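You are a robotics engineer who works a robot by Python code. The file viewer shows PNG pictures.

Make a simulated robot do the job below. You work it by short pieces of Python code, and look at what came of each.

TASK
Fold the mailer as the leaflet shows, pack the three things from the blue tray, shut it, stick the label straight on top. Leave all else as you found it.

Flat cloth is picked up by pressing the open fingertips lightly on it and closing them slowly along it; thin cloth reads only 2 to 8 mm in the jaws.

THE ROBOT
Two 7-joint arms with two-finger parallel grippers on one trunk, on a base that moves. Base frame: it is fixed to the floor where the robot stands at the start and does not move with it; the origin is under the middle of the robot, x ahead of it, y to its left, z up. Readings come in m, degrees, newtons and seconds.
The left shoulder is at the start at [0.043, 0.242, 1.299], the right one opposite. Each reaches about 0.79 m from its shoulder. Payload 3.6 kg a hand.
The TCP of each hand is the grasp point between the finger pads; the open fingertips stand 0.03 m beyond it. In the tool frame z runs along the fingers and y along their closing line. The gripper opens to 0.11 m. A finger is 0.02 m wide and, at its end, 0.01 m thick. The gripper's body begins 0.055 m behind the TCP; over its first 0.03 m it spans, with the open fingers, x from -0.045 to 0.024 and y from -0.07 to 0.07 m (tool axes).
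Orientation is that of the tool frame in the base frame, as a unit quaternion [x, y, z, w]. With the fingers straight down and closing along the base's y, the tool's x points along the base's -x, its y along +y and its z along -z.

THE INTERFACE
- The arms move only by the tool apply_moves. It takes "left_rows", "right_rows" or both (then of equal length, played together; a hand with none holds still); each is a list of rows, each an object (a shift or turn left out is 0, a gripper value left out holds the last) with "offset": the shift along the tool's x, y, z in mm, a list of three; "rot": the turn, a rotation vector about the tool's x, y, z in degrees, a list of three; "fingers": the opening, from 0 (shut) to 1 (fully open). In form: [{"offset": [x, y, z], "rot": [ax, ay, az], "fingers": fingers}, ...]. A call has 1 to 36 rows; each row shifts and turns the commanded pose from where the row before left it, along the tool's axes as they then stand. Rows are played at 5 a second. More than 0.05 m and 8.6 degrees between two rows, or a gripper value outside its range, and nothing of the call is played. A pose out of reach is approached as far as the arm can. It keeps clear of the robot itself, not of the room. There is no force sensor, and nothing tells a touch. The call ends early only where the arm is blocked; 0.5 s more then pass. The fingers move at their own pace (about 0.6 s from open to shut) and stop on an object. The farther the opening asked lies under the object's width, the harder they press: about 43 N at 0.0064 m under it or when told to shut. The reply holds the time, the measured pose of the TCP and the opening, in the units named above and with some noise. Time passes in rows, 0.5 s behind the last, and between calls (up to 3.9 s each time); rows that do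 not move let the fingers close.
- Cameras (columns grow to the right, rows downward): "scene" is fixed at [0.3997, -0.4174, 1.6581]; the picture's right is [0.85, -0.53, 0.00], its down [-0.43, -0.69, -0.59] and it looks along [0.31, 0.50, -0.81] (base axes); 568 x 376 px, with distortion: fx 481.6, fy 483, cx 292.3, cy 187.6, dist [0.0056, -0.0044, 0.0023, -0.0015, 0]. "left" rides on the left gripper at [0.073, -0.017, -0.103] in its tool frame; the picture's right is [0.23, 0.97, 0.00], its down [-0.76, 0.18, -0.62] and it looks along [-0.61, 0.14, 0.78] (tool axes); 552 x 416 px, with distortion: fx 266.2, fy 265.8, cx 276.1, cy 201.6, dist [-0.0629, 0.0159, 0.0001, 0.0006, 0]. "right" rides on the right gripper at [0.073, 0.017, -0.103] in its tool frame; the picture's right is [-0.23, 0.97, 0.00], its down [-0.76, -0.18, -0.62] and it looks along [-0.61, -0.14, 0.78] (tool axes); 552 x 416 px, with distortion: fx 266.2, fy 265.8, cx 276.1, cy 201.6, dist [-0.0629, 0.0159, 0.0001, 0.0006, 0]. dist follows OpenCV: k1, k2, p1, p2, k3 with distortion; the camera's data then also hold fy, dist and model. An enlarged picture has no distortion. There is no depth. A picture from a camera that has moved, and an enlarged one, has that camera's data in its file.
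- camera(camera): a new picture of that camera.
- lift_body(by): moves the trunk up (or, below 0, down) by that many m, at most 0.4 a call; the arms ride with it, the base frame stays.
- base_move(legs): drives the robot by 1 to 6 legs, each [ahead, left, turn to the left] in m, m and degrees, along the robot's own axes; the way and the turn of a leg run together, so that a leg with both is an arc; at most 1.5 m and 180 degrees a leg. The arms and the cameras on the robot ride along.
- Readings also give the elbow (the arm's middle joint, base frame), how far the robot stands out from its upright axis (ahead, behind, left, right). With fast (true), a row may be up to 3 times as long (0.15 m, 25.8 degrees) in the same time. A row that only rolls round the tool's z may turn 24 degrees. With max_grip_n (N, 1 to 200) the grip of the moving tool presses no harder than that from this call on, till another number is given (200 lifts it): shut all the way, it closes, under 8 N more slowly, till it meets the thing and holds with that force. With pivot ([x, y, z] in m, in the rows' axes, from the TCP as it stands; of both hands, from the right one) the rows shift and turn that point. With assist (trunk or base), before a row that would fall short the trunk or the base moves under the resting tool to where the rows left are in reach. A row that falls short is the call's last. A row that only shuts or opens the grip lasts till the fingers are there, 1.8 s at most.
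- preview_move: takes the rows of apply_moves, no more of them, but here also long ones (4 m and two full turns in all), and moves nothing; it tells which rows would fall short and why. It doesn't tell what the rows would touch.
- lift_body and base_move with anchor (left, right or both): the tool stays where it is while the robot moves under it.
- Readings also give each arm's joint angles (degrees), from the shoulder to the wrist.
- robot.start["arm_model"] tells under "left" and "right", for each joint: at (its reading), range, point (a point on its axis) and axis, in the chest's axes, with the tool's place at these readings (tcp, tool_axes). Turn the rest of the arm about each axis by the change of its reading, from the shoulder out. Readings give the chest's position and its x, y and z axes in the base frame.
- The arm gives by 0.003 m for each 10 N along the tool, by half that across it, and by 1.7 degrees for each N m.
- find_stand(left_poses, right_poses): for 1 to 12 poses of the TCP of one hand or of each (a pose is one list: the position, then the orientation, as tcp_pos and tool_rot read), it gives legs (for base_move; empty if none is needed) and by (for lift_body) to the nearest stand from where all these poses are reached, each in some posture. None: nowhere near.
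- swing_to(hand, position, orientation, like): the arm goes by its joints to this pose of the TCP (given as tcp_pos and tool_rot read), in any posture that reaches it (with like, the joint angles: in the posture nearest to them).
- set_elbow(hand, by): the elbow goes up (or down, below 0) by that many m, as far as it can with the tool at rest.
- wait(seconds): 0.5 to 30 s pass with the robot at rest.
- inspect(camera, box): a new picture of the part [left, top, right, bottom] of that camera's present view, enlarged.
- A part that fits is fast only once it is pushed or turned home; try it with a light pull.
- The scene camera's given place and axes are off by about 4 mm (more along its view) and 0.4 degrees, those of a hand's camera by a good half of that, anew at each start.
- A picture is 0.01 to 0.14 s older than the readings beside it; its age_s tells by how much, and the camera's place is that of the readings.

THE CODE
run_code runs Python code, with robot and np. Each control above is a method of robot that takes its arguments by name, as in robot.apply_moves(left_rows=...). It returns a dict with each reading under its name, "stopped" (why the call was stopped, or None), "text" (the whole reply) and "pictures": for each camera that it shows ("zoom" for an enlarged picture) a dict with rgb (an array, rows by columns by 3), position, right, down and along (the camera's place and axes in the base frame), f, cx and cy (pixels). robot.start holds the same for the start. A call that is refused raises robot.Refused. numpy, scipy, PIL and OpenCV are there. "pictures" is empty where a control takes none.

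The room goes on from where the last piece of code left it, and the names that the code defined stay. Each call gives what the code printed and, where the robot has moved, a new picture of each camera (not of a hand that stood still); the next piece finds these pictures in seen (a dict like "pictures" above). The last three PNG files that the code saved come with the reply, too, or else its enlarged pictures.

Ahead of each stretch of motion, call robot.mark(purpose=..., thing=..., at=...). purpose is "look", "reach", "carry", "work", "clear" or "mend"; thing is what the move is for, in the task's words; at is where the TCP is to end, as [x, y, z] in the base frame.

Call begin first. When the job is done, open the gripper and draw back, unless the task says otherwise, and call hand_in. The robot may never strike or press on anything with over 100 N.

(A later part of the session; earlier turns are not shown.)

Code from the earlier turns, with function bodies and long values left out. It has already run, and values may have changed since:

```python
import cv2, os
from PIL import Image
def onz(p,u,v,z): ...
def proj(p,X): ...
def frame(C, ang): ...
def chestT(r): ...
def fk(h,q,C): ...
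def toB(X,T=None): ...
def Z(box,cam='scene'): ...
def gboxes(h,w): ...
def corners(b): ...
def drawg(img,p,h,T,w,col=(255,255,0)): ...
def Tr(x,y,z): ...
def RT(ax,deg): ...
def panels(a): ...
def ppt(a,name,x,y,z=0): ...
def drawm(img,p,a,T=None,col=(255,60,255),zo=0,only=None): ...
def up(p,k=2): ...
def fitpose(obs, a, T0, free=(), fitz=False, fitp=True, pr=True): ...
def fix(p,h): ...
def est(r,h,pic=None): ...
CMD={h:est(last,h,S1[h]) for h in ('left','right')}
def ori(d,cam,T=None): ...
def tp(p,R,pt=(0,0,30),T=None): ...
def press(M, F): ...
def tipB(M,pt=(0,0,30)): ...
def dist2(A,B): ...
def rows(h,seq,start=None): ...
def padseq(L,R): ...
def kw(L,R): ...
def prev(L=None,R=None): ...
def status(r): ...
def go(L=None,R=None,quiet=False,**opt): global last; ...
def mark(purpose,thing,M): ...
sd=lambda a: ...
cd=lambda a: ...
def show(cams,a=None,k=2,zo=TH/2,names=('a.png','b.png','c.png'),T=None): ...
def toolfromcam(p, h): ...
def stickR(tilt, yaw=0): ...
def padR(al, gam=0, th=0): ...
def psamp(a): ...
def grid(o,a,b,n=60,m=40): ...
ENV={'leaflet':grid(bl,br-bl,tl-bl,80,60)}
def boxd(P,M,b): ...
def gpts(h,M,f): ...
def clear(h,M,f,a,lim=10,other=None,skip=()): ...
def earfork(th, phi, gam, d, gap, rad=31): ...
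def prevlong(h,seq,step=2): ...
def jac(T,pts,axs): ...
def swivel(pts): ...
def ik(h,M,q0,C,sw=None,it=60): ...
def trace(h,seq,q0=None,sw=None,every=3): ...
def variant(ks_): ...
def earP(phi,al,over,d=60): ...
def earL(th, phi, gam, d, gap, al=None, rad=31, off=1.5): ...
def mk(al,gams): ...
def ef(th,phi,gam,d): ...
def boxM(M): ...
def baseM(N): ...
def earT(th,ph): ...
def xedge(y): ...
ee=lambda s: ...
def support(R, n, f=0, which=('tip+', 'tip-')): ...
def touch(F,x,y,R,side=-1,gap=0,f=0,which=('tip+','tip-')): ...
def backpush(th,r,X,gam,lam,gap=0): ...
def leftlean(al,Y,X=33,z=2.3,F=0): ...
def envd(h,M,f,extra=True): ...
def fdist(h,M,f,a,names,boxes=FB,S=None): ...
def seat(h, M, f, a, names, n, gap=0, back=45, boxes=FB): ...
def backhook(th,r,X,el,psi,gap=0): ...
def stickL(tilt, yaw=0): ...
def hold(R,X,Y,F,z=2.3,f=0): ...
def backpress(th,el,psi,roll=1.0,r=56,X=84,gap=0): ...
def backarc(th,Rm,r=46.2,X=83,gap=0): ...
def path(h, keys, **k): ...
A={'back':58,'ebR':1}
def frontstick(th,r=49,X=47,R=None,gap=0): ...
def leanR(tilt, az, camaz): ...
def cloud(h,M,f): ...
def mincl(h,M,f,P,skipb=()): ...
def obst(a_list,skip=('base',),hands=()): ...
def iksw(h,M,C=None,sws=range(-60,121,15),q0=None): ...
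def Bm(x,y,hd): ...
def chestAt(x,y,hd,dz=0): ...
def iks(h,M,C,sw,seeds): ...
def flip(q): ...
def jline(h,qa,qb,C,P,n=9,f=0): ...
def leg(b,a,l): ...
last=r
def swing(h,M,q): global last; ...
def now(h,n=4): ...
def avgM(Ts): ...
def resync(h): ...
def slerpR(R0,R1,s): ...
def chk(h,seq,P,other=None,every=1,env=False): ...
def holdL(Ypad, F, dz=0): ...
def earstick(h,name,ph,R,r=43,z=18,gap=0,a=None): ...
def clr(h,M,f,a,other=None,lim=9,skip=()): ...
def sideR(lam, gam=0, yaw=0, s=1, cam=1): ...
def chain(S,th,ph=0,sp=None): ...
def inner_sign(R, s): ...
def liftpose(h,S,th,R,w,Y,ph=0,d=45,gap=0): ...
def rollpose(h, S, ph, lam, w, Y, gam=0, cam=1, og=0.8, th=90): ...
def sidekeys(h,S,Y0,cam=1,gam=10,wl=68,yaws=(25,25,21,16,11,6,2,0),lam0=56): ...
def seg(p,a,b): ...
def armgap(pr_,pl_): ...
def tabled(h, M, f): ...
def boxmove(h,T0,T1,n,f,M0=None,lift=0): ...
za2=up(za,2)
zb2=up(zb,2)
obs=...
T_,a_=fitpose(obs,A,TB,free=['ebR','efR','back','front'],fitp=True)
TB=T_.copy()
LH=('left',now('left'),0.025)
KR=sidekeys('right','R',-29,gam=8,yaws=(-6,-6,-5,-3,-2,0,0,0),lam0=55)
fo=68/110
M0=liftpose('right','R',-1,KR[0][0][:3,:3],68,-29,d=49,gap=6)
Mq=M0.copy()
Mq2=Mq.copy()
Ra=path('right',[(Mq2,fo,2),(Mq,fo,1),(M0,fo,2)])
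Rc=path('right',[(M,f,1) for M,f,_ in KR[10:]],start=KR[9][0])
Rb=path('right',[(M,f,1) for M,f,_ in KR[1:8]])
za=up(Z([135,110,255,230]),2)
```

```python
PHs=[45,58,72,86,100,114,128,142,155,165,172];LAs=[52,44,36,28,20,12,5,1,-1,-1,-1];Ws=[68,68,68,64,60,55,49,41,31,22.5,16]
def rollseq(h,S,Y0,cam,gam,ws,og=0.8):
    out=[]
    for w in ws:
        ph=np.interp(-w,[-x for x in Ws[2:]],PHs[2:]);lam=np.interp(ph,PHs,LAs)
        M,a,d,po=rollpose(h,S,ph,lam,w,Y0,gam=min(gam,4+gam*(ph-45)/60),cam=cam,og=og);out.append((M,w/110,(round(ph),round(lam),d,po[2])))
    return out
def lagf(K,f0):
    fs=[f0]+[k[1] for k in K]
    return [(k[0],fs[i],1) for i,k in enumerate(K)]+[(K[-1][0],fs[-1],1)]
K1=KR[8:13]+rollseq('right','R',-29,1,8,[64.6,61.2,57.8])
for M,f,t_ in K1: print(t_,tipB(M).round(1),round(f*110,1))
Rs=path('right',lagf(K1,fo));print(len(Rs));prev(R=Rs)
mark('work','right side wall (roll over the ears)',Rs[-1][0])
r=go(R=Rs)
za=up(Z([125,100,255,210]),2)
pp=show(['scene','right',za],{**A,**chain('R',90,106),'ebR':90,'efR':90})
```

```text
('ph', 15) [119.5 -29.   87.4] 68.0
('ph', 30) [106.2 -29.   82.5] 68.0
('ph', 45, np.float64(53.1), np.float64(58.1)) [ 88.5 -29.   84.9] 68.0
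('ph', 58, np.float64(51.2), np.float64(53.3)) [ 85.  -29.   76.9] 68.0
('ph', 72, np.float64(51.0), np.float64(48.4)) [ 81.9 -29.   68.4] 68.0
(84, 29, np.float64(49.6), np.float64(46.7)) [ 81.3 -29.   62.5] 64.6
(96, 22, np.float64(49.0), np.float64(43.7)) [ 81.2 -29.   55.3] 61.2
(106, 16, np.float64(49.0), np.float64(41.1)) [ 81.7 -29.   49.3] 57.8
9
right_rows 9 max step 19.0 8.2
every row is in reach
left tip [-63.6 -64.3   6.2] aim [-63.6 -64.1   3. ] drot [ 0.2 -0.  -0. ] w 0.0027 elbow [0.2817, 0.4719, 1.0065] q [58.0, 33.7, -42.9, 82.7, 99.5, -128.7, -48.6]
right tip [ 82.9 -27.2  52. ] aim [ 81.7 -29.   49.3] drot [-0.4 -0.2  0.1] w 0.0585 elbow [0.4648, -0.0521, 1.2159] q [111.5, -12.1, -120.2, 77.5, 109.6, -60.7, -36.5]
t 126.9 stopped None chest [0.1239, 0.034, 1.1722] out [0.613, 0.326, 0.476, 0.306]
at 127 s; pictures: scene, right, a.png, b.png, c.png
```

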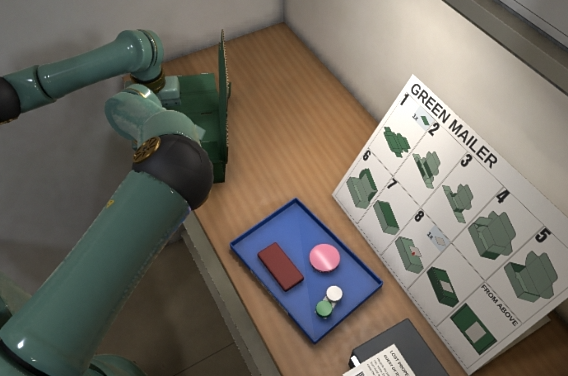

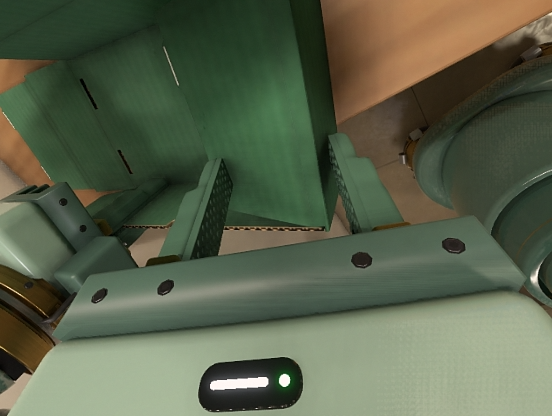

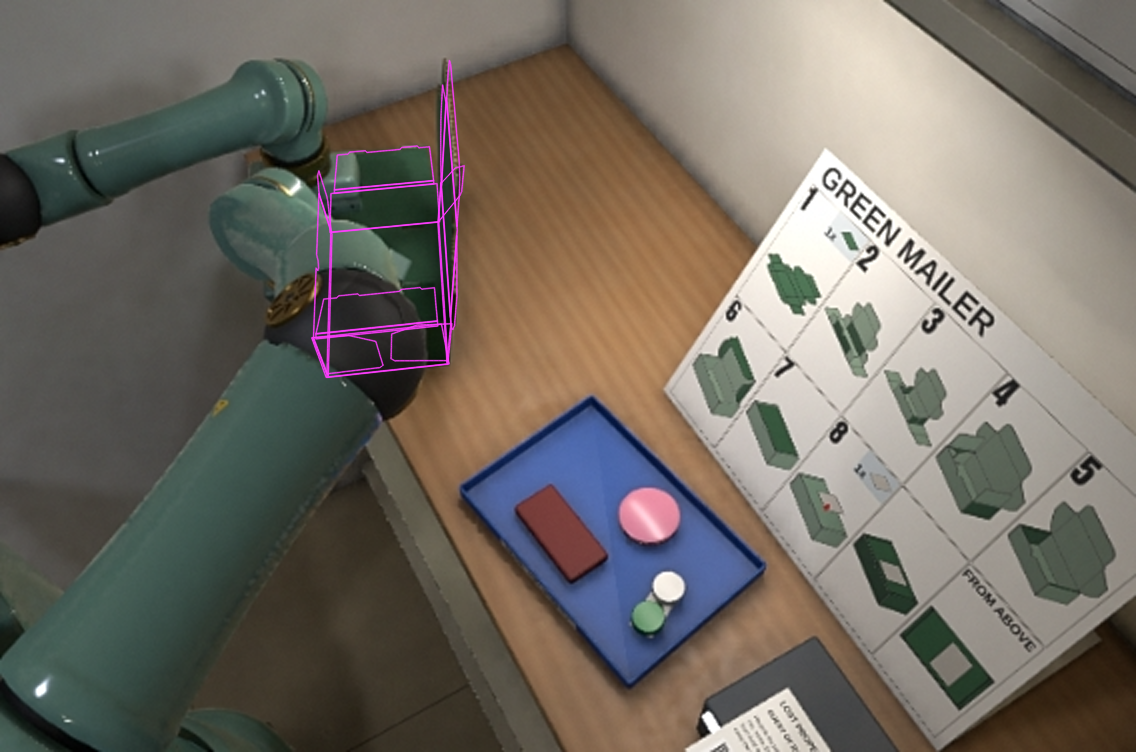

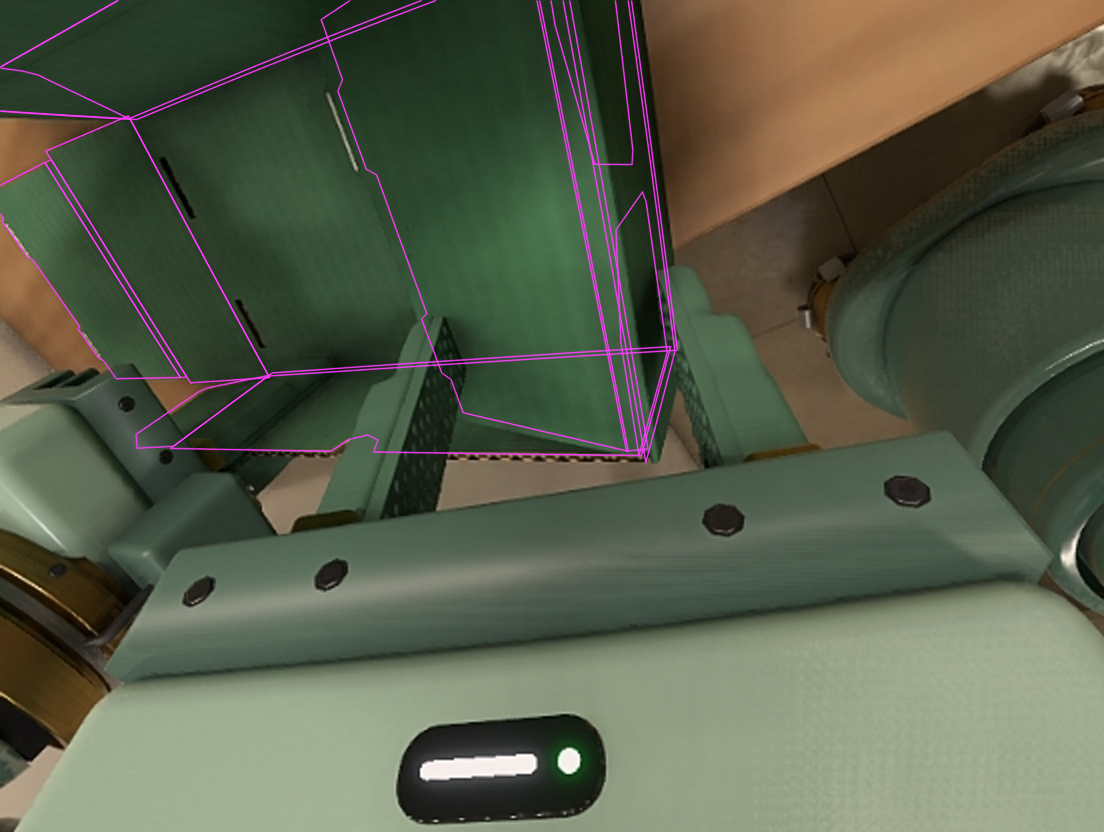

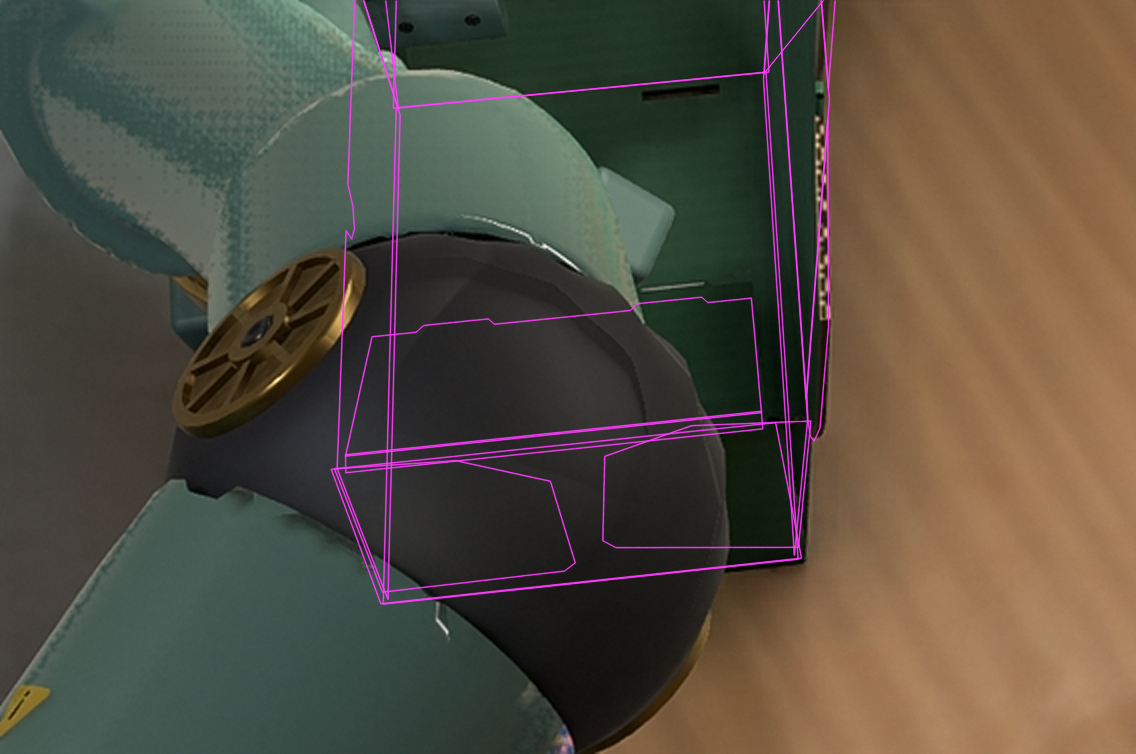

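```python
zb=up(Z([130,0,380,250],'right'),2);Image.fromarray(zb['rgb']).save('a.png')
E=now('right');print(tipB(E).round(1),'outer tip',tipB(E,(0,29.2,30)).round(1),'inner',tipB(E,(0,-29.2,30)).round(1))
K2=rollseq('right','R',-29,1,7,list(np.arange(54.4,15,-3.4)))
for M,f,t_ in K2: print(t_,tipB(M).round(1),round(f*110,1))
Rs=path('right',lagf(K2,57.8/110));prev(R=Rs);trace('right',Rs,every=4)
```

```text
[ 82.9 -27.2  51.8] outer tip [110.9 -27.1  43.6] inner [ 54.8 -27.3  60. ]
(115, 11, np.float64(49.4), np.float64(38.4)) [ 82.8 -29.   43.7] 54.4
(123, 7, np.float64(49.8), np.float64(35.5)) [ 84.2 -29.   38.8] 51.0
(130, 4, np.float64(52.0), np.float64(30.0)) [ 85.7 -29.   31.7] 47.6
(136, 3, np.float64(52.5), np.float64(27.2)) [ 87.4 -29.   28.2] 44.2
(142, 1, np.float64(53.0), np.float64(25.0)) [ 89.1 -29.   25.3] 40.8
(147, 0, np.float64(52.9), np.float64(23.2)) [ 90.8 -29.   23.3] 37.4
(151, 0, np.float64(53.1), np.float64(21.4)) [ 92.5 -29.   21.3] 34.0
(155, -1, np.float64(53.1), np.float64(20.0)) [ 94.2 -29.   19.7] 30.6
(159, -1, np.float64(53.1), np.float64(18.6)) [ 95.9 -29.   18.4] 27.2
(163, -1, np.float64(53.1), np.float64(17.4)) [ 97.6 -29.   17.2] 23.8
(167, -1, np.float64(53.1), np.float64(16.5)) [ 99.3 -29.   16.3] 20.4
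(171, -1, np.float64(48.9), np.float64(20.2)) [101. -29.  20.] 17.0
right_rows 13 max step 6.9 5.3
every row is in reach
0 [ 109.  -15. -120.   71.  117.  -67.  -42.] sw -122 elb [ 0.46 -0.04  1.21]  
4 [ 104.  -21. -120.   56.  128.  -80.  -48.] sw -121 elb [ 0.44 -0.01  1.18]  
8 [ 103.  -22. -121.   55.  129.  -82.  -48.] sw -121 elb [ 0.44 -0.01  1.17]  
12 [ 104.  -21. -121.   58.  129.  -81.  -47.] sw -121 elb [ 0.44 -0.01  1.18]
at 127 s; pictures: scene, a.png
```

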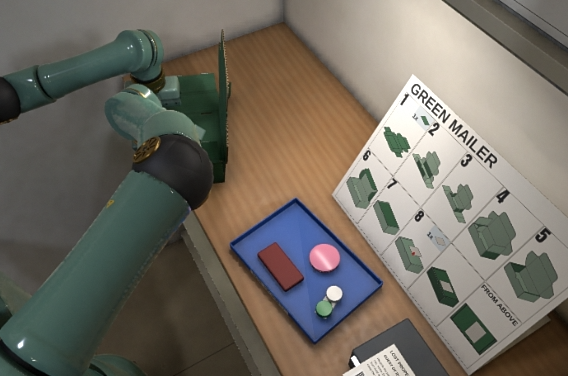

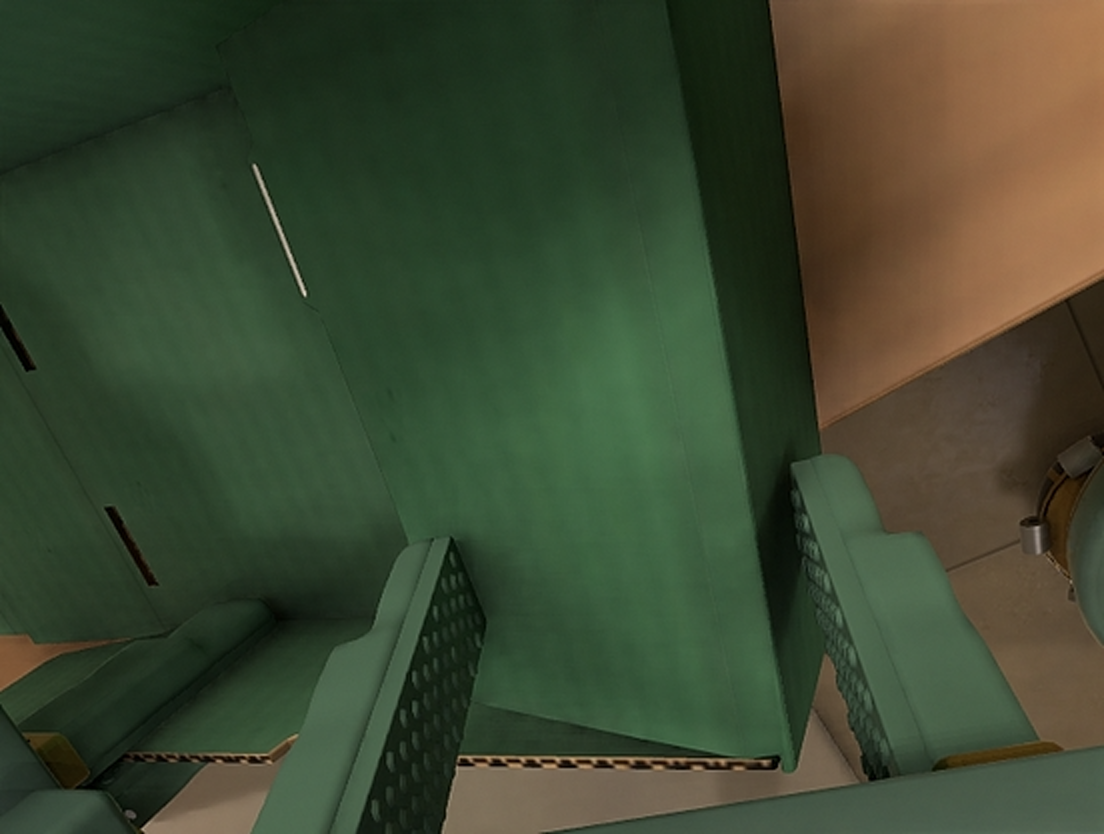

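```python
K2a=K2[:9]
Rs=path('right',lagf(K2a,57.8/110))
mark('work','right side wall (roll over the ears)',Rs[-1][0])
r=go(R=Rs)
zb=up(Z([150,0,400,250],'right'),2)
pp=show(['right',zb],{**A,**chain('R',90,159),'ebR':90,'efR':90,'back':84});Image.fromarray(zb['rgb']).save('c.png')
```

```text
left tip [-64.6 -64.2   6.2] aim [-63.6 -64.1   3. ] drot [0.2 0.  0.1] w 0.0027 elbow [0.2808, 0.4749, 1.0068] q [58.1, 33.8, -42.9, 82.8, 99.6, -128.8, -48.4]
right tip [ 97.2 -28.2  18.8] aim [ 95.9 -29.   18.4] drot [-0.2  0.2  0.2] w 0.0261 elbow [0.4435, -0.0187, 1.1586] q [99.9, -19.2, -114.5, 56.4, 123.6, -86.7, -44.8]
t 129.5 stopped None chest [0.1242, 0.0346, 1.1716] out [0.613, 0.326, 0.477, 0.31]
at 130 s; pictures: scene, right, a.png, b.png, c.png
```

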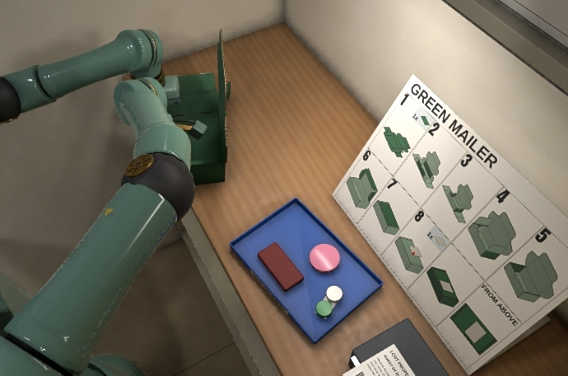

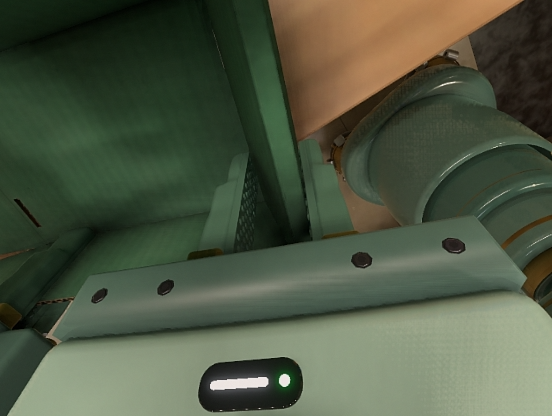

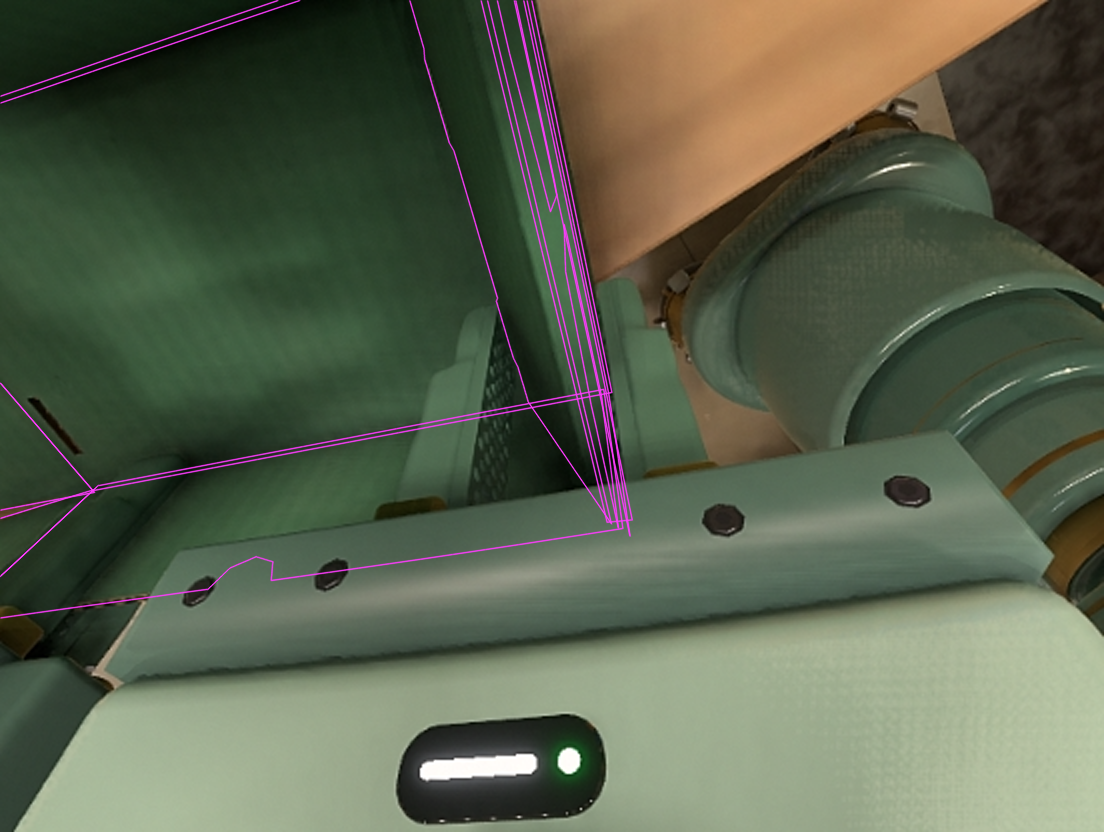

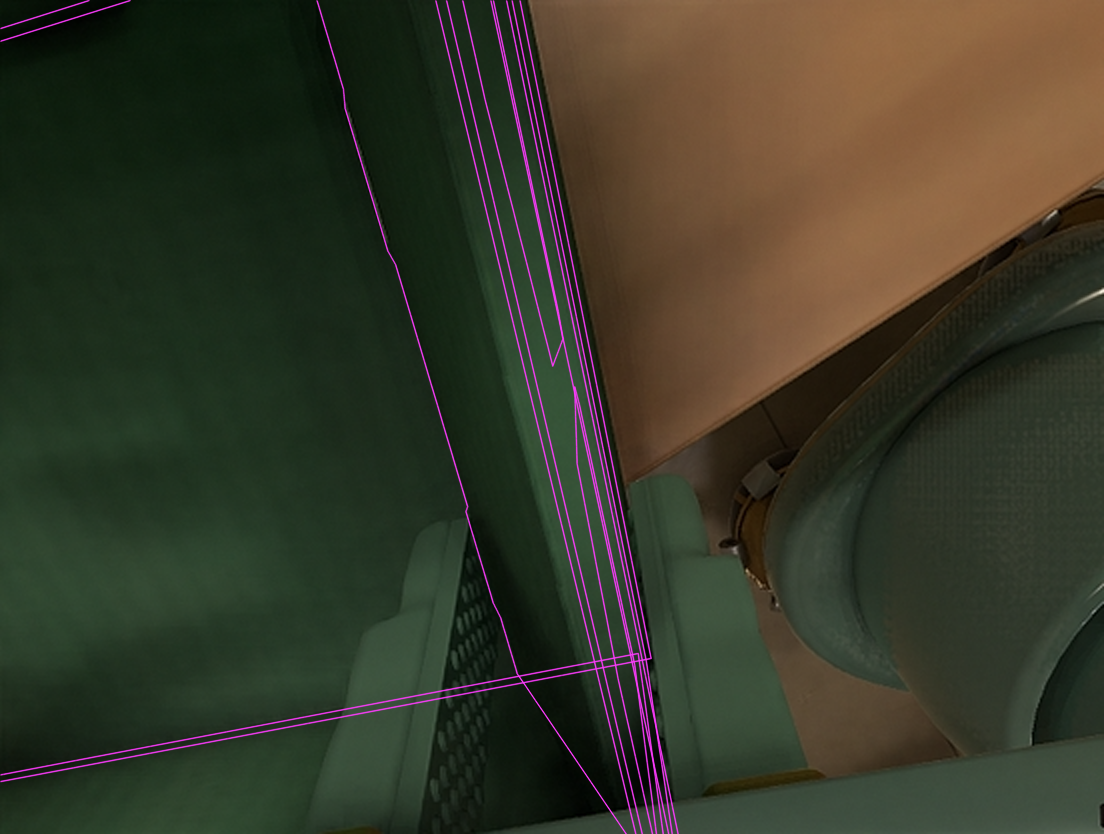

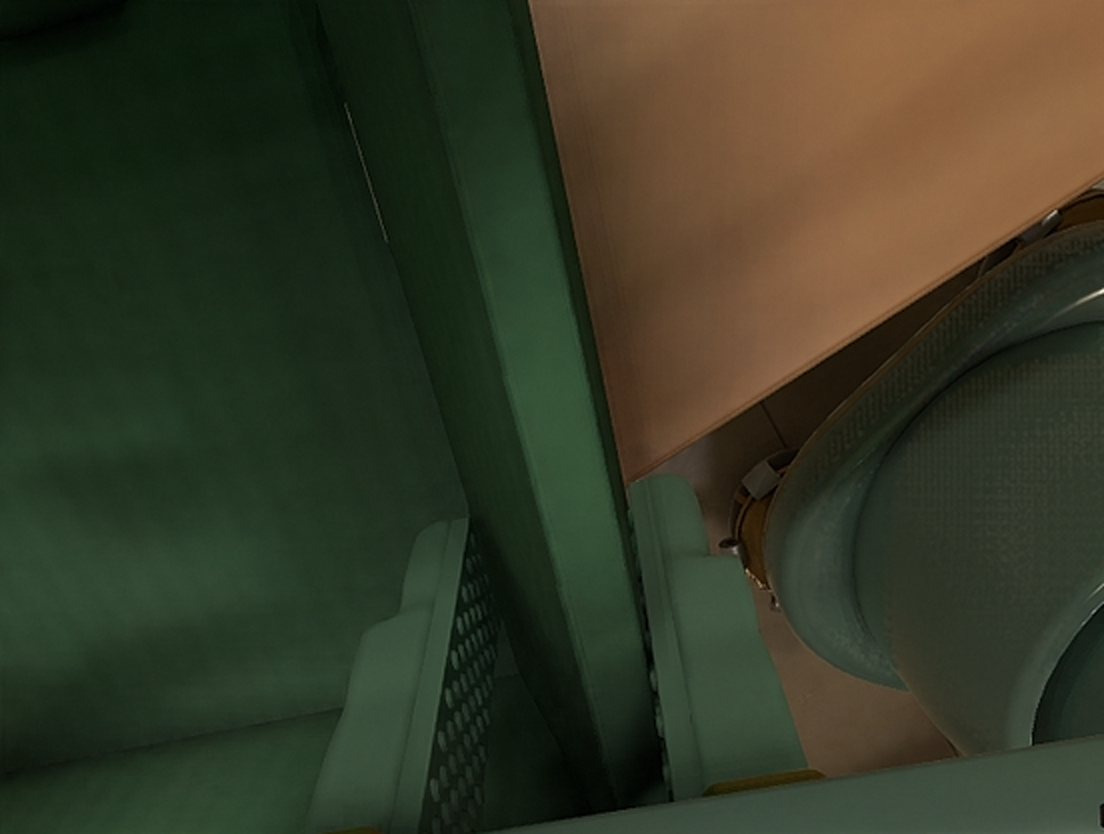

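```python
for u,v in ((505,380),(590,372),(440,90),(545,85)): print(toB(onz(zb,u,v,0.8303+0.069)).round(1))
def pinch(S,w,z,Y0,cam,gam,lam=-1,og=0.6):
    s=1 if S=='R' else -1;R=sideR(lam,gam,0,s,cam);g=inner_sign(R,s)
    return tp([s*(108.65+og),Y0,z],R,(0,-g*w/2,30))
K3=[(pinch('R',w,z,-29,1,7),w/110) for w,z in ((23.8,16.8),(20.4,16),(17,15.6),(13.6,15.6),(10.2,15.8))]
Rs=path('right',lagf(K3,27.2/110))
mark('work','right side wall (tabs into the slots)',Rs[-1][0])
r=go(R=Rs)
zb=up(Z([150,0,400,250],'right'),2)
pp=show(['right'],{**A,**chain('R',90,180),'ebR':90,'efR':90,'back':84});Image.fromarray(zb['rgb']).save('b.png')
```

```text
[99.7 11.8 69. ]
[108.4  10.7  69. ]
[100.4  36.9  69. ]
[109.5  35.2  69. ]
left tip [-63.5 -63.1   6.1] aim [-63.6 -64.1   3. ] drot [ 0.3 -0.   0.2] w 0.0027 elbow [0.2808, 0.4749, 1.0068] q [58.1, 33.8, -42.9, 82.9, 99.7, -128.8, -48.3]
right tip [106.3 -26.4  16.4] aim [104.2 -29.   15.7] drot [-0.3  0.3  0.1] w 0.0104 elbow [0.4531, -0.0258, 1.1635] q [100.5, -17.3, -114.8, 60.3, 122.5, -85.5, -43.2]
t 131.2 stopped None chest [0.1254, 0.0328, 1.1713] out [0.613, 0.326, 0.478, 0.309]
at 131 s; pictures: scene, right, a.png, b.png
```

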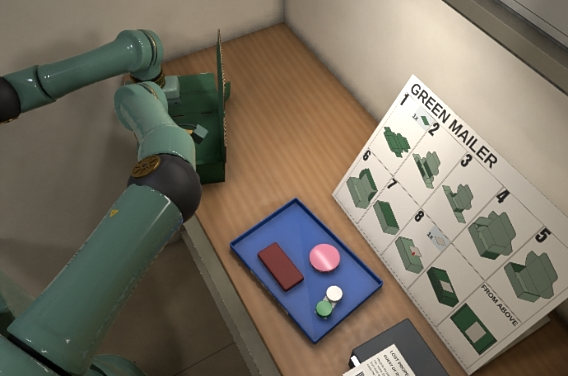

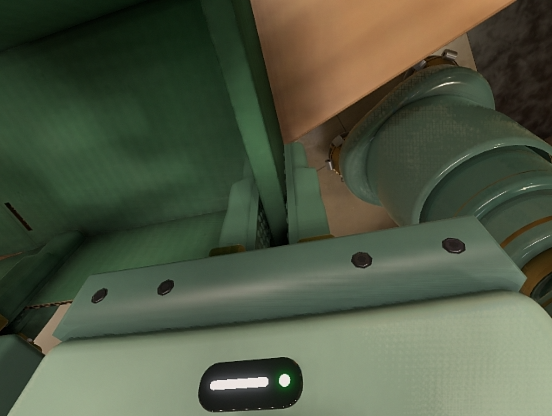

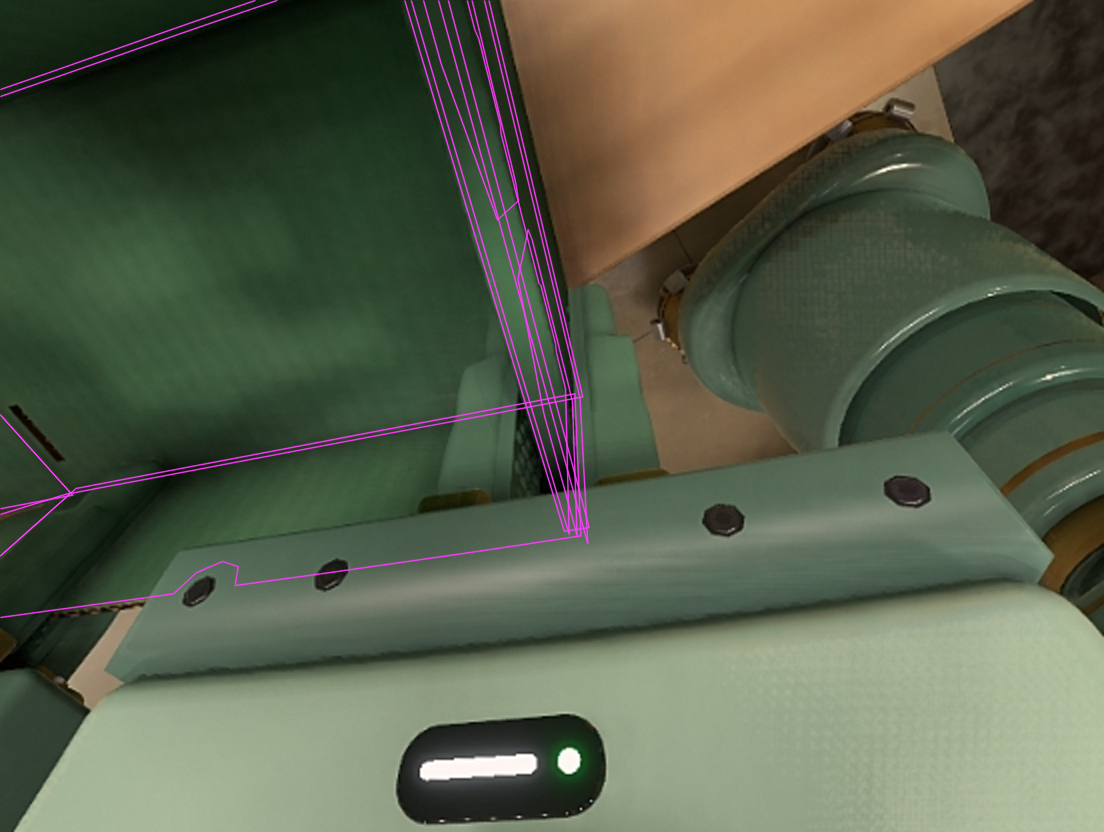

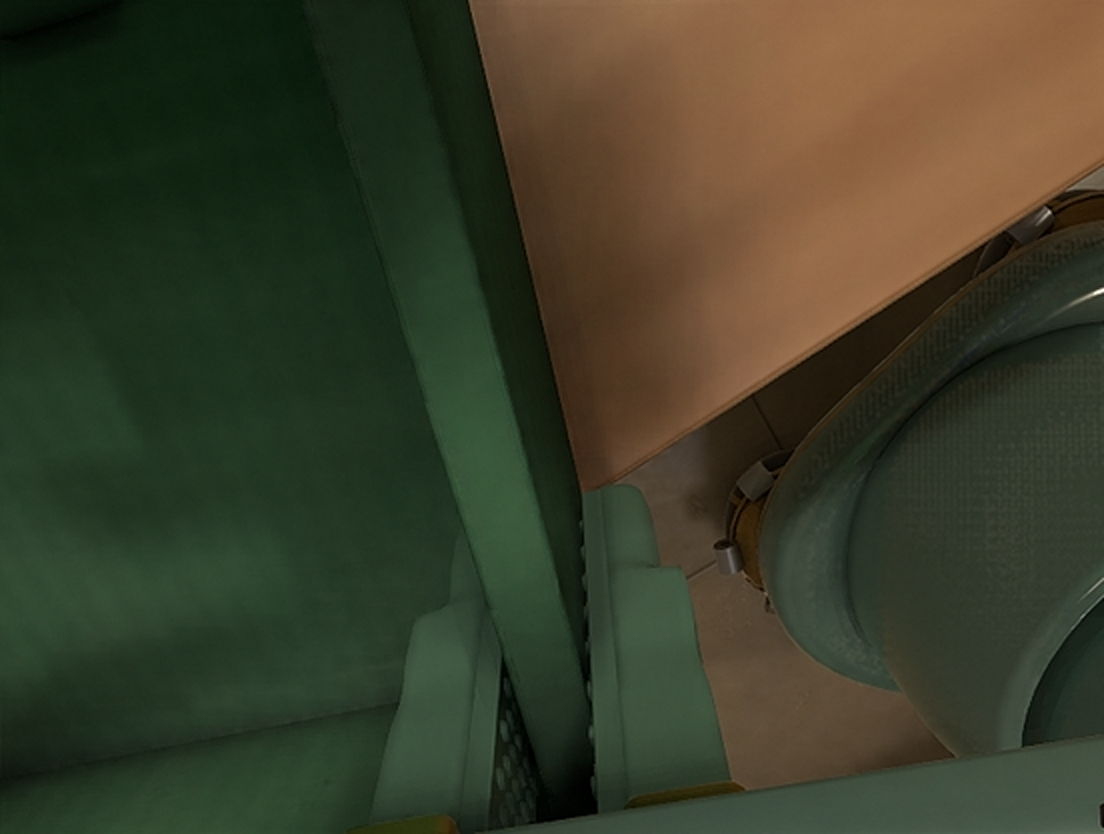

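```python
print(tipB(now('right',6)).round(1))
for u,v in ((428,400),(512,392),(340,110),(432,100)): print(toB(onz(zb,u,v,0.8303+0.069)).round(1))
M=CMD['right'].copy();M[:3,3]-=TB[:3,0]*0.001
r=go(R=[(M,4/110),(M,4/110)])
zb=up(Z([150,0,400,250],'right'),2);Image.fromarray(zb['rgb']).save('b.png')
zc=up(Z([150,130,260,200]),2);Image.fromarray(zc['rgb']).save('a.png')
```

```text
[106.1 -29.1  16.7]
[101.8  11.   69. ]
[110.4   9.8  69. ]
[101.8  36.4  69. ]
[109.9  35.3  69. ]
left tip [-64.  -63.5   6.1] aim [-63.6 -64.1   3. ] drot [0.2 0.1 0.2] w 0.0027 elbow [0.2808, 0.4749, 1.0068] q [58.0, 33.9, -42.8, 82.9, 99.6, -128.7, -48.4]
right tip [106.2 -26.9  16.6] aim [103.2 -29.   15.7] drot [-0.3  0.6  0.2] w 0.0084 elbow [0.4562, -0.0266, 1.1605] q [100.5, -17.2, -114.7, 60.6, 122.2, -85.2, -43.1]
t 131.7 stopped None chest [0.1253, 0.0325, 1.1714] out [0.613, 0.326, 0.477, 0.309]
at 132 s; pictures: scene, b.png, a.png
```

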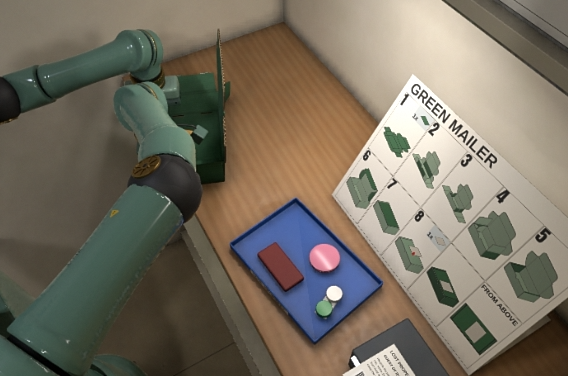

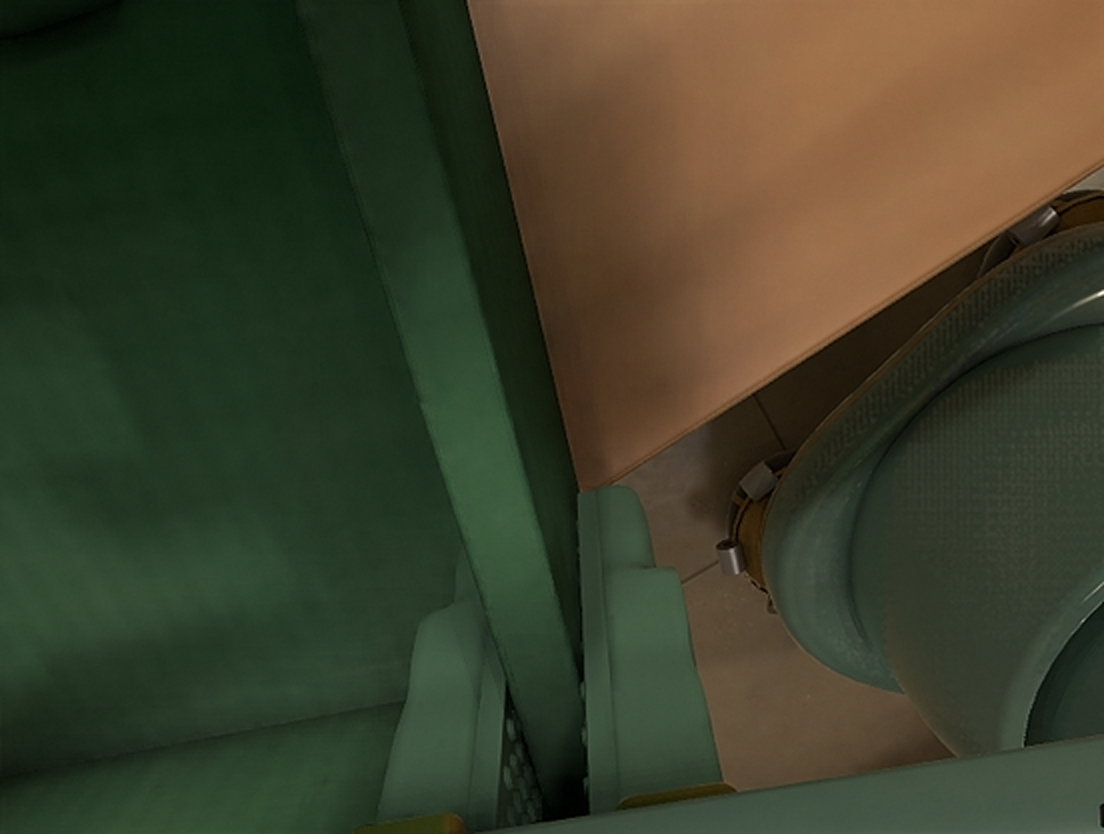

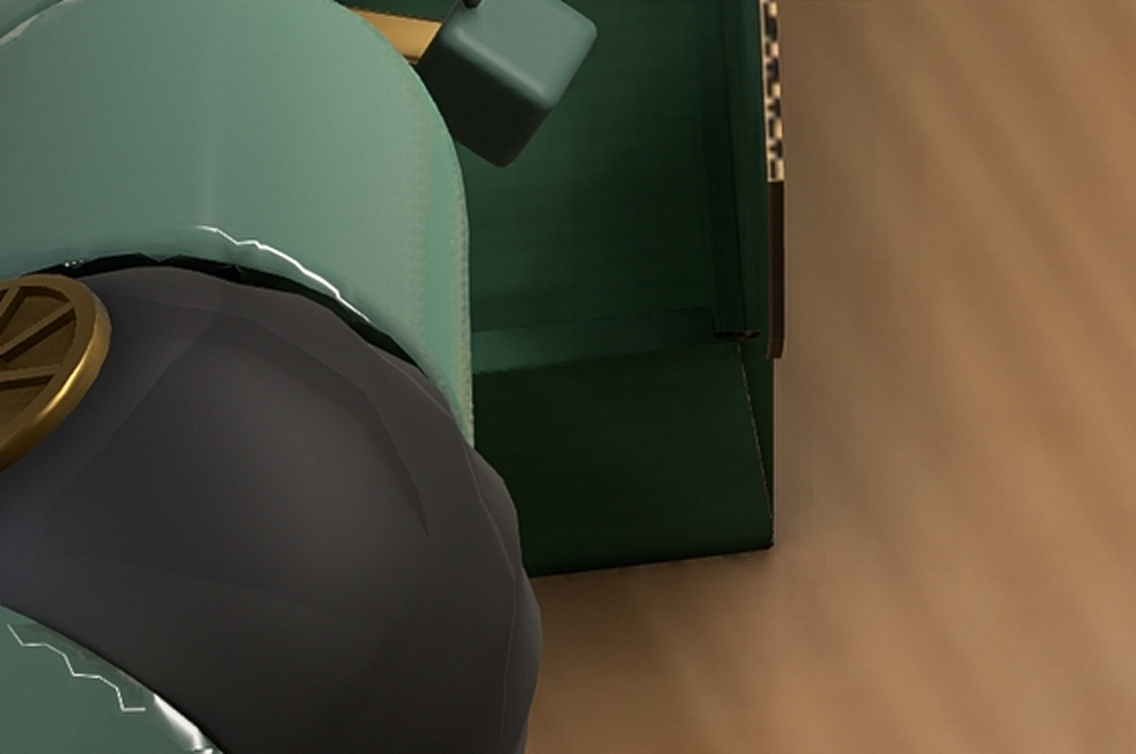

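```python
M=CMD['right'].copy();M[:3,3]+=TB[:3,0]*0.001
r=go(R=[(M,14/110),(M,24/110)])
zb=up(Z([150,0,400,250],'right'),2);Image.fromarray(zb['rgb']).save('b.png')
zc=up(Z([150,130,260,200]),2);Image.fromarray(zc['rgb']).save('a.png')
```

```text
left tip [-63.1 -62.5   6.3] aim [-63.6 -64.1   3. ] drot [0.2 0.  0.1] w 0.0027 elbow [0.2808, 0.4749, 1.0068] q [58.1, 33.8, -43.0, 83.1, 99.7, -128.9, -48.1]
right tip [108.1 -28.7  16.8] aim [104.2 -29.   15.7] drot [-0.2  0.1  0.2] w 0.0235 elbow [0.455, -0.0294, 1.1608] q [100.6, -17.3, -114.8, 60.9, 122.5, -85.6, -42.8]
t 132.9 stopped None chest [0.1256, 0.0331, 1.1713] out [0.613, 0.326, 0.478, 0.309]
at 133 s; pictures: scene, right, b.png, a.png
```

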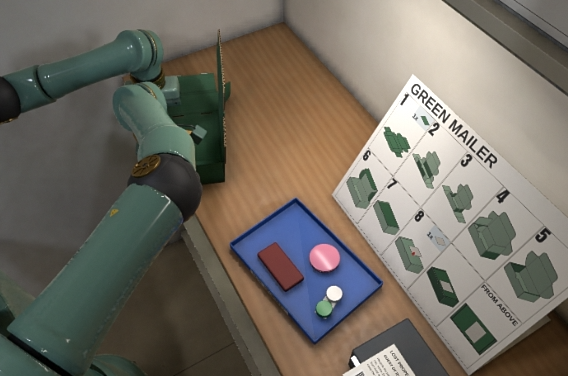

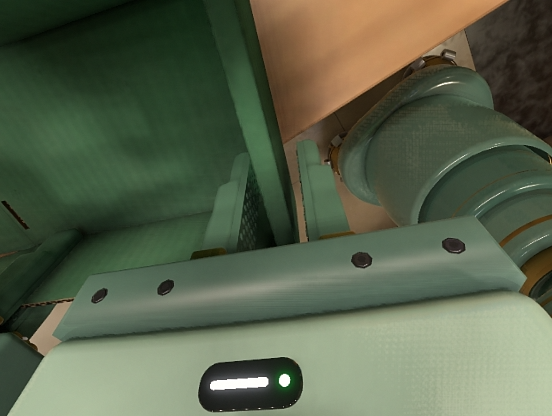

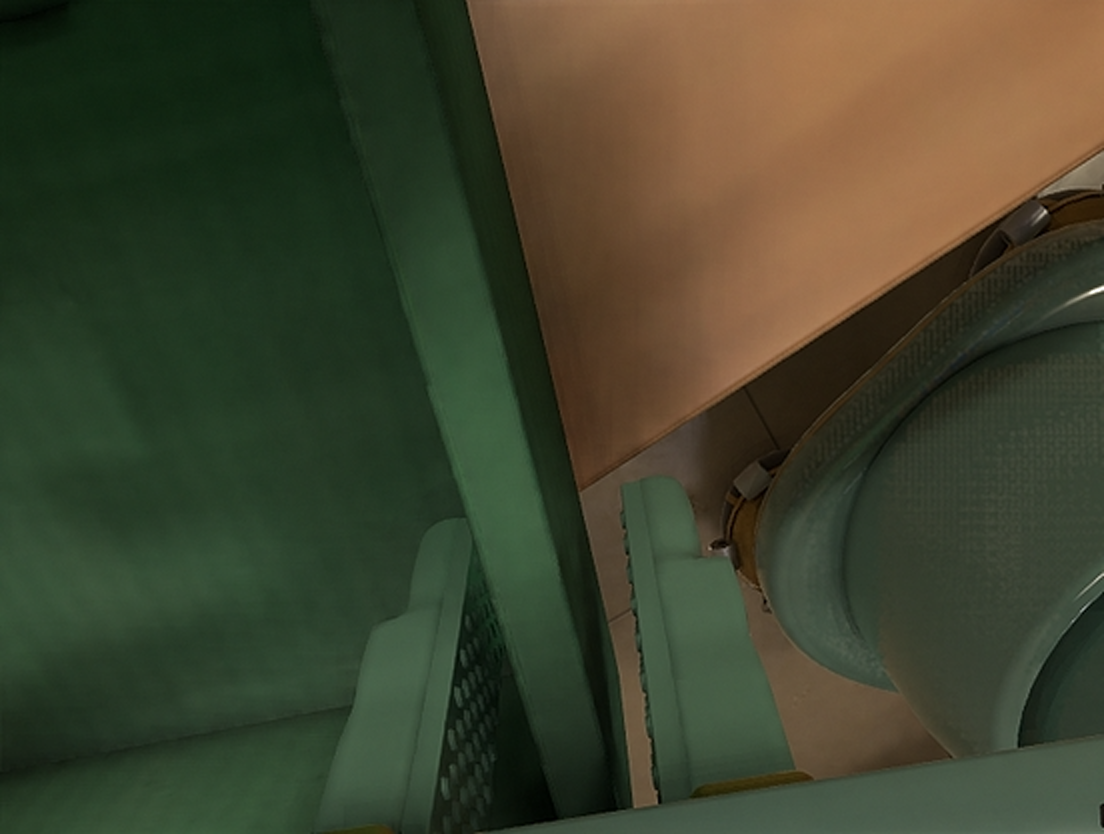

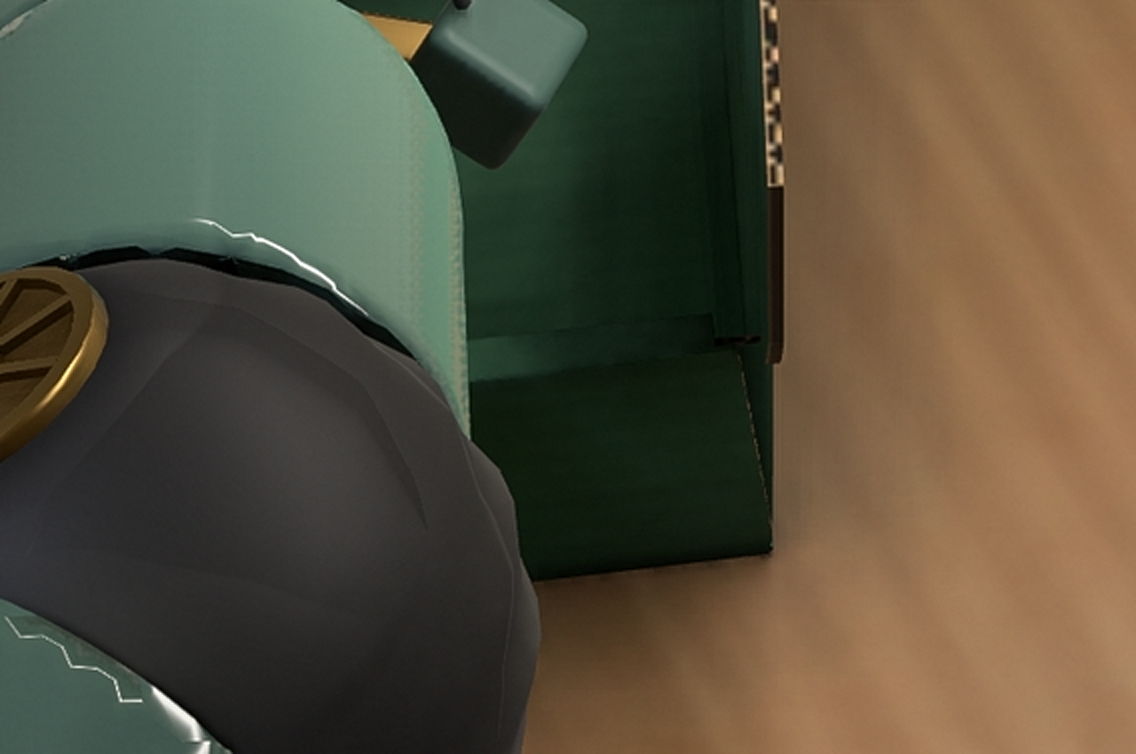

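```python
resync('right');print(tipB(CMD['right']).round(1))
A.update(chain('R',90,180));A.update(ebR=90,efR=90,back=83.5);print(A)
TB15=TB.copy();P2=frame([0.586,0.195,0.8303],22)
MRp=tp([105.2,-29,16],sideR(0,7,0,1,1))
Rm=boxmove('right',TB15,P2,13,0,M0=MRp,lift=0.8)
up1=CMD['left'].copy();up1[2,3]+=0.082
TB=P2.copy()
RE=leanR(52,192,283)
print('left start in P2',tipB(CMD['left']).round())
Mpre=tp([-186,72,40],RE)
Rmid=slerpR(up1[:3,:3],RE,0.5)
Ls=path('left',[(up1,18/110,3),(tp([-228,10,92],Rmid),0),(tp([-200,40,75],slerpR(up1[:3,:3],RE,0.85)),0),(Mpre,0)],w=8.4)
Rs=[(MRp,0)]*3+Rm;Ls,Rs=padseq(Ls,Rs);print(len(Ls))
for i,((Ml,fl),(Mr,fr)) in enumerate(zip(Ls,Rs)):
    TB=Mr@np.linalg.inv(np.linalg.inv(TB15)@MRp);P=obst([A],skip=())
    tr_=min(np.linalg.norm(P[::7,None,:]-ENV['tray'][None],axis=2).min(),9)
    print(i,mincl('left',Ml,fl,P),envd('left',Ml,fl)['lwall'],'box-tray',round(tr_*1000),'R',min(envd('right',Mr,0.08).values()))
TB=TB15.copy()
trace('left',Ls);trace('right',Rs);prev(Ls,Rs)
```

```text
[107.2 -29.2  16.7]
{'back': 83.5, 'ebR': 90, 'ebL': -31, 'dR': 2.0, 'front': 89.3, 'efR': 90, 'efL': -5.7, 'lid': 0.7, 'oR': 90, 'sR': 90.0, 'iR': 90.0}
left start in P2 [-199.   50.    3.]
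23
0 (8.5, 'fin-') 125 box-tray 137 R 161
1 (9.1, 'tip-') 125 box-tray 137 R 161
2 (20.1, 'tip-') 125 box-tray 137 R 161
3 (18.5, 'tip+') 118 box-tray 133 R 154
4 (19.1, 'tip+') 112 box-tray 127 R 144
5 (19.3, 'tip+') 107 box-tray 121 R 133
6 (21.6, 'tip+') 99 box-tray 114 R 122
7 (22.8, 'tip+') 88 box-tray 107 R 110
8 (26.5, 'tip+') 68 box-tray 99 R 101
9 (34.1, 'tip-') 49 box-tray 91 R 87
10 (44.4, 'tip-') 33 box-tray 84 R 73
11 (56.6, 'tip-') 21 box-tray 73 R 60
12 (69.9, 'tip-') 11 box-tray 59 R 49
13 (81.7, 'tip+') 6 box-tray 47 R 39
14 (80.2, 'tip+') 5 box-tray 38 R 32
15 (78.8, 'tip+') 2 box-tray 32 R 26
16 (76.1, 'tip+') 4 box-tray 32 R 26
17 (70.5, 'tip-') 7 box-tray 32 R 26
18 (64.3, 'tip-') 3 box-tray 32 R 26
19 (59.5, 'tip-') 1 box-tray 32 R 26
20 (57.2, 'tip-') -2 box-tray 32 R 26
21 (45.2, 'tip+') 2 box-tray 32 R 26
22 (30.9, 'tip-') 4 box-tray 32 R 26
0 [  62.   35.  -44.   85.  107. -134.  -43.] sw 55 elb [0.29 0.48 1.02]  
3 [  70.   38.  -49.   84.  121. -139.  -31.] sw 59 elb [0.3  0.49 1.06]  
6 [  72.   42.  -51.   80.  130. -135.  -16.] sw 62 elb [0.29 0.51 1.07]  
9 [  71.   48.  -51.   80.  138. -128.   -3.] sw 66 elb [0.26 0.53 1.07]  
12 [  67.   53.  -50.   80.  141. -118.    8.] sw 68 elb [0.23 0.54 1.07]  
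15 [  62.   55.  -48.   81.  141. -106.   19.] sw 70 elb [0.22 0.55 1.07]  
18 [ 58.  56. -47.  82. 138. -90.  29.] sw 71 elb [0.2  0.55 1.06]  
21 [ 53.  56. -47.  82. 132. -73.  40.] sw 73 elb [0.2  0.54 1.04]  
22 [ 52.  54. -47.  80. 129. -68.  44.] sw 73 elb [0.2  0.54 1.03]  
0 [ 101.  -17. -115.   61.  122.  -85.  -42.] sw -113 elb [ 0.45 -0.03  1.16]  
3 [ 101.  -16. -115.   63.  121.  -84.  -44.] sw -113 elb [ 0.46 -0.04  1.16]  
6 [ 102.   -7. -114.   73.  116.  -82.  -53.] sw -112 elb [ 0.48 -0.08  1.17]  
9 [ 102.    2. -113.   81.  112.  -80.  -68.] sw -109 elb [ 0.5  -0.13  1.17]  
12 [ 100.   10. -111.   84.  109.  -80.  -84.] sw -107 elb [ 0.5  -0.17  1.16]  
15 [  99.   14. -109.   85.  108.  -80.  -96.] sw -105 elb [ 0.5  -0.19  1.16]  
18 [  99.   14. -109.   85.  108.  -80.  -96.] sw -105 elb [ 0.5  -0.19  1.16]  
21 [  99.   14. -109.   85.  108.  -80.  -96.] sw -105 elb [ 0.5  -0.19  1.16]  
22 [  99.   14. -109.   85.  108.  -80.  -96.] sw -105 elb [ 0.5  -0.19  1.16]  
left_rows 23 max step 35.8 7.6
right_rows 23 max step 16.9 4.6
every row is in reach
at 133 s; pictures: scene
```

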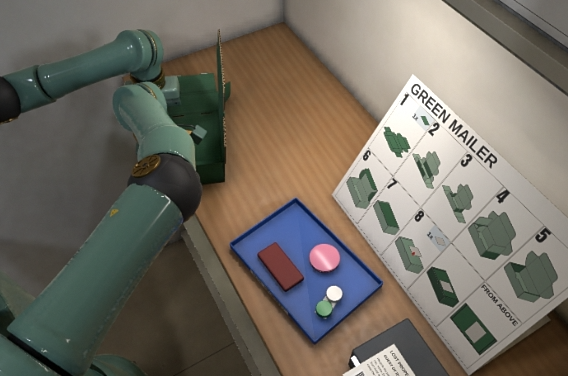

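```python
ps=up(Z([0,0,240,160]),2);img=ps['rgb'].copy();C=chestT(last)
for h in ('left','right'):
    T,pts,axs=fk(h,np.array(last[h+'_joint angles']),C)
    print(h,[(T[:3,:3].T@(p-T[:3,3])*1000).round() for p in pts[4:]])
    for p,rad,col in ((pts[5],0.05,(255,0,0)),(pts[6],0.04,(0,255,255)),(pts[3],0.06,(255,255,0))):
        uv=proj(ps,p)[0];d=(p-ps['position'])@np.array(ps['along'])
        cv2.circle(img,tuple(int(x) for x in uv),int(ps['f']*rad/d),col,1,cv2.LINE_AA);cv2.circle(img,tuple(int(x) for x in uv),3,col,-1)
Image.fromarray(img).save('a.png')
```

```text
left [array([ -15., -190., -147.]), array([  -0.,    0., -190.]), array([  -0.,    0., -135.])]
right [array([  71.,  172., -250.]), array([  -0.,    0., -190.]), array([  -0.,    0., -135.])]
at 133 s; pictures: a.png
```

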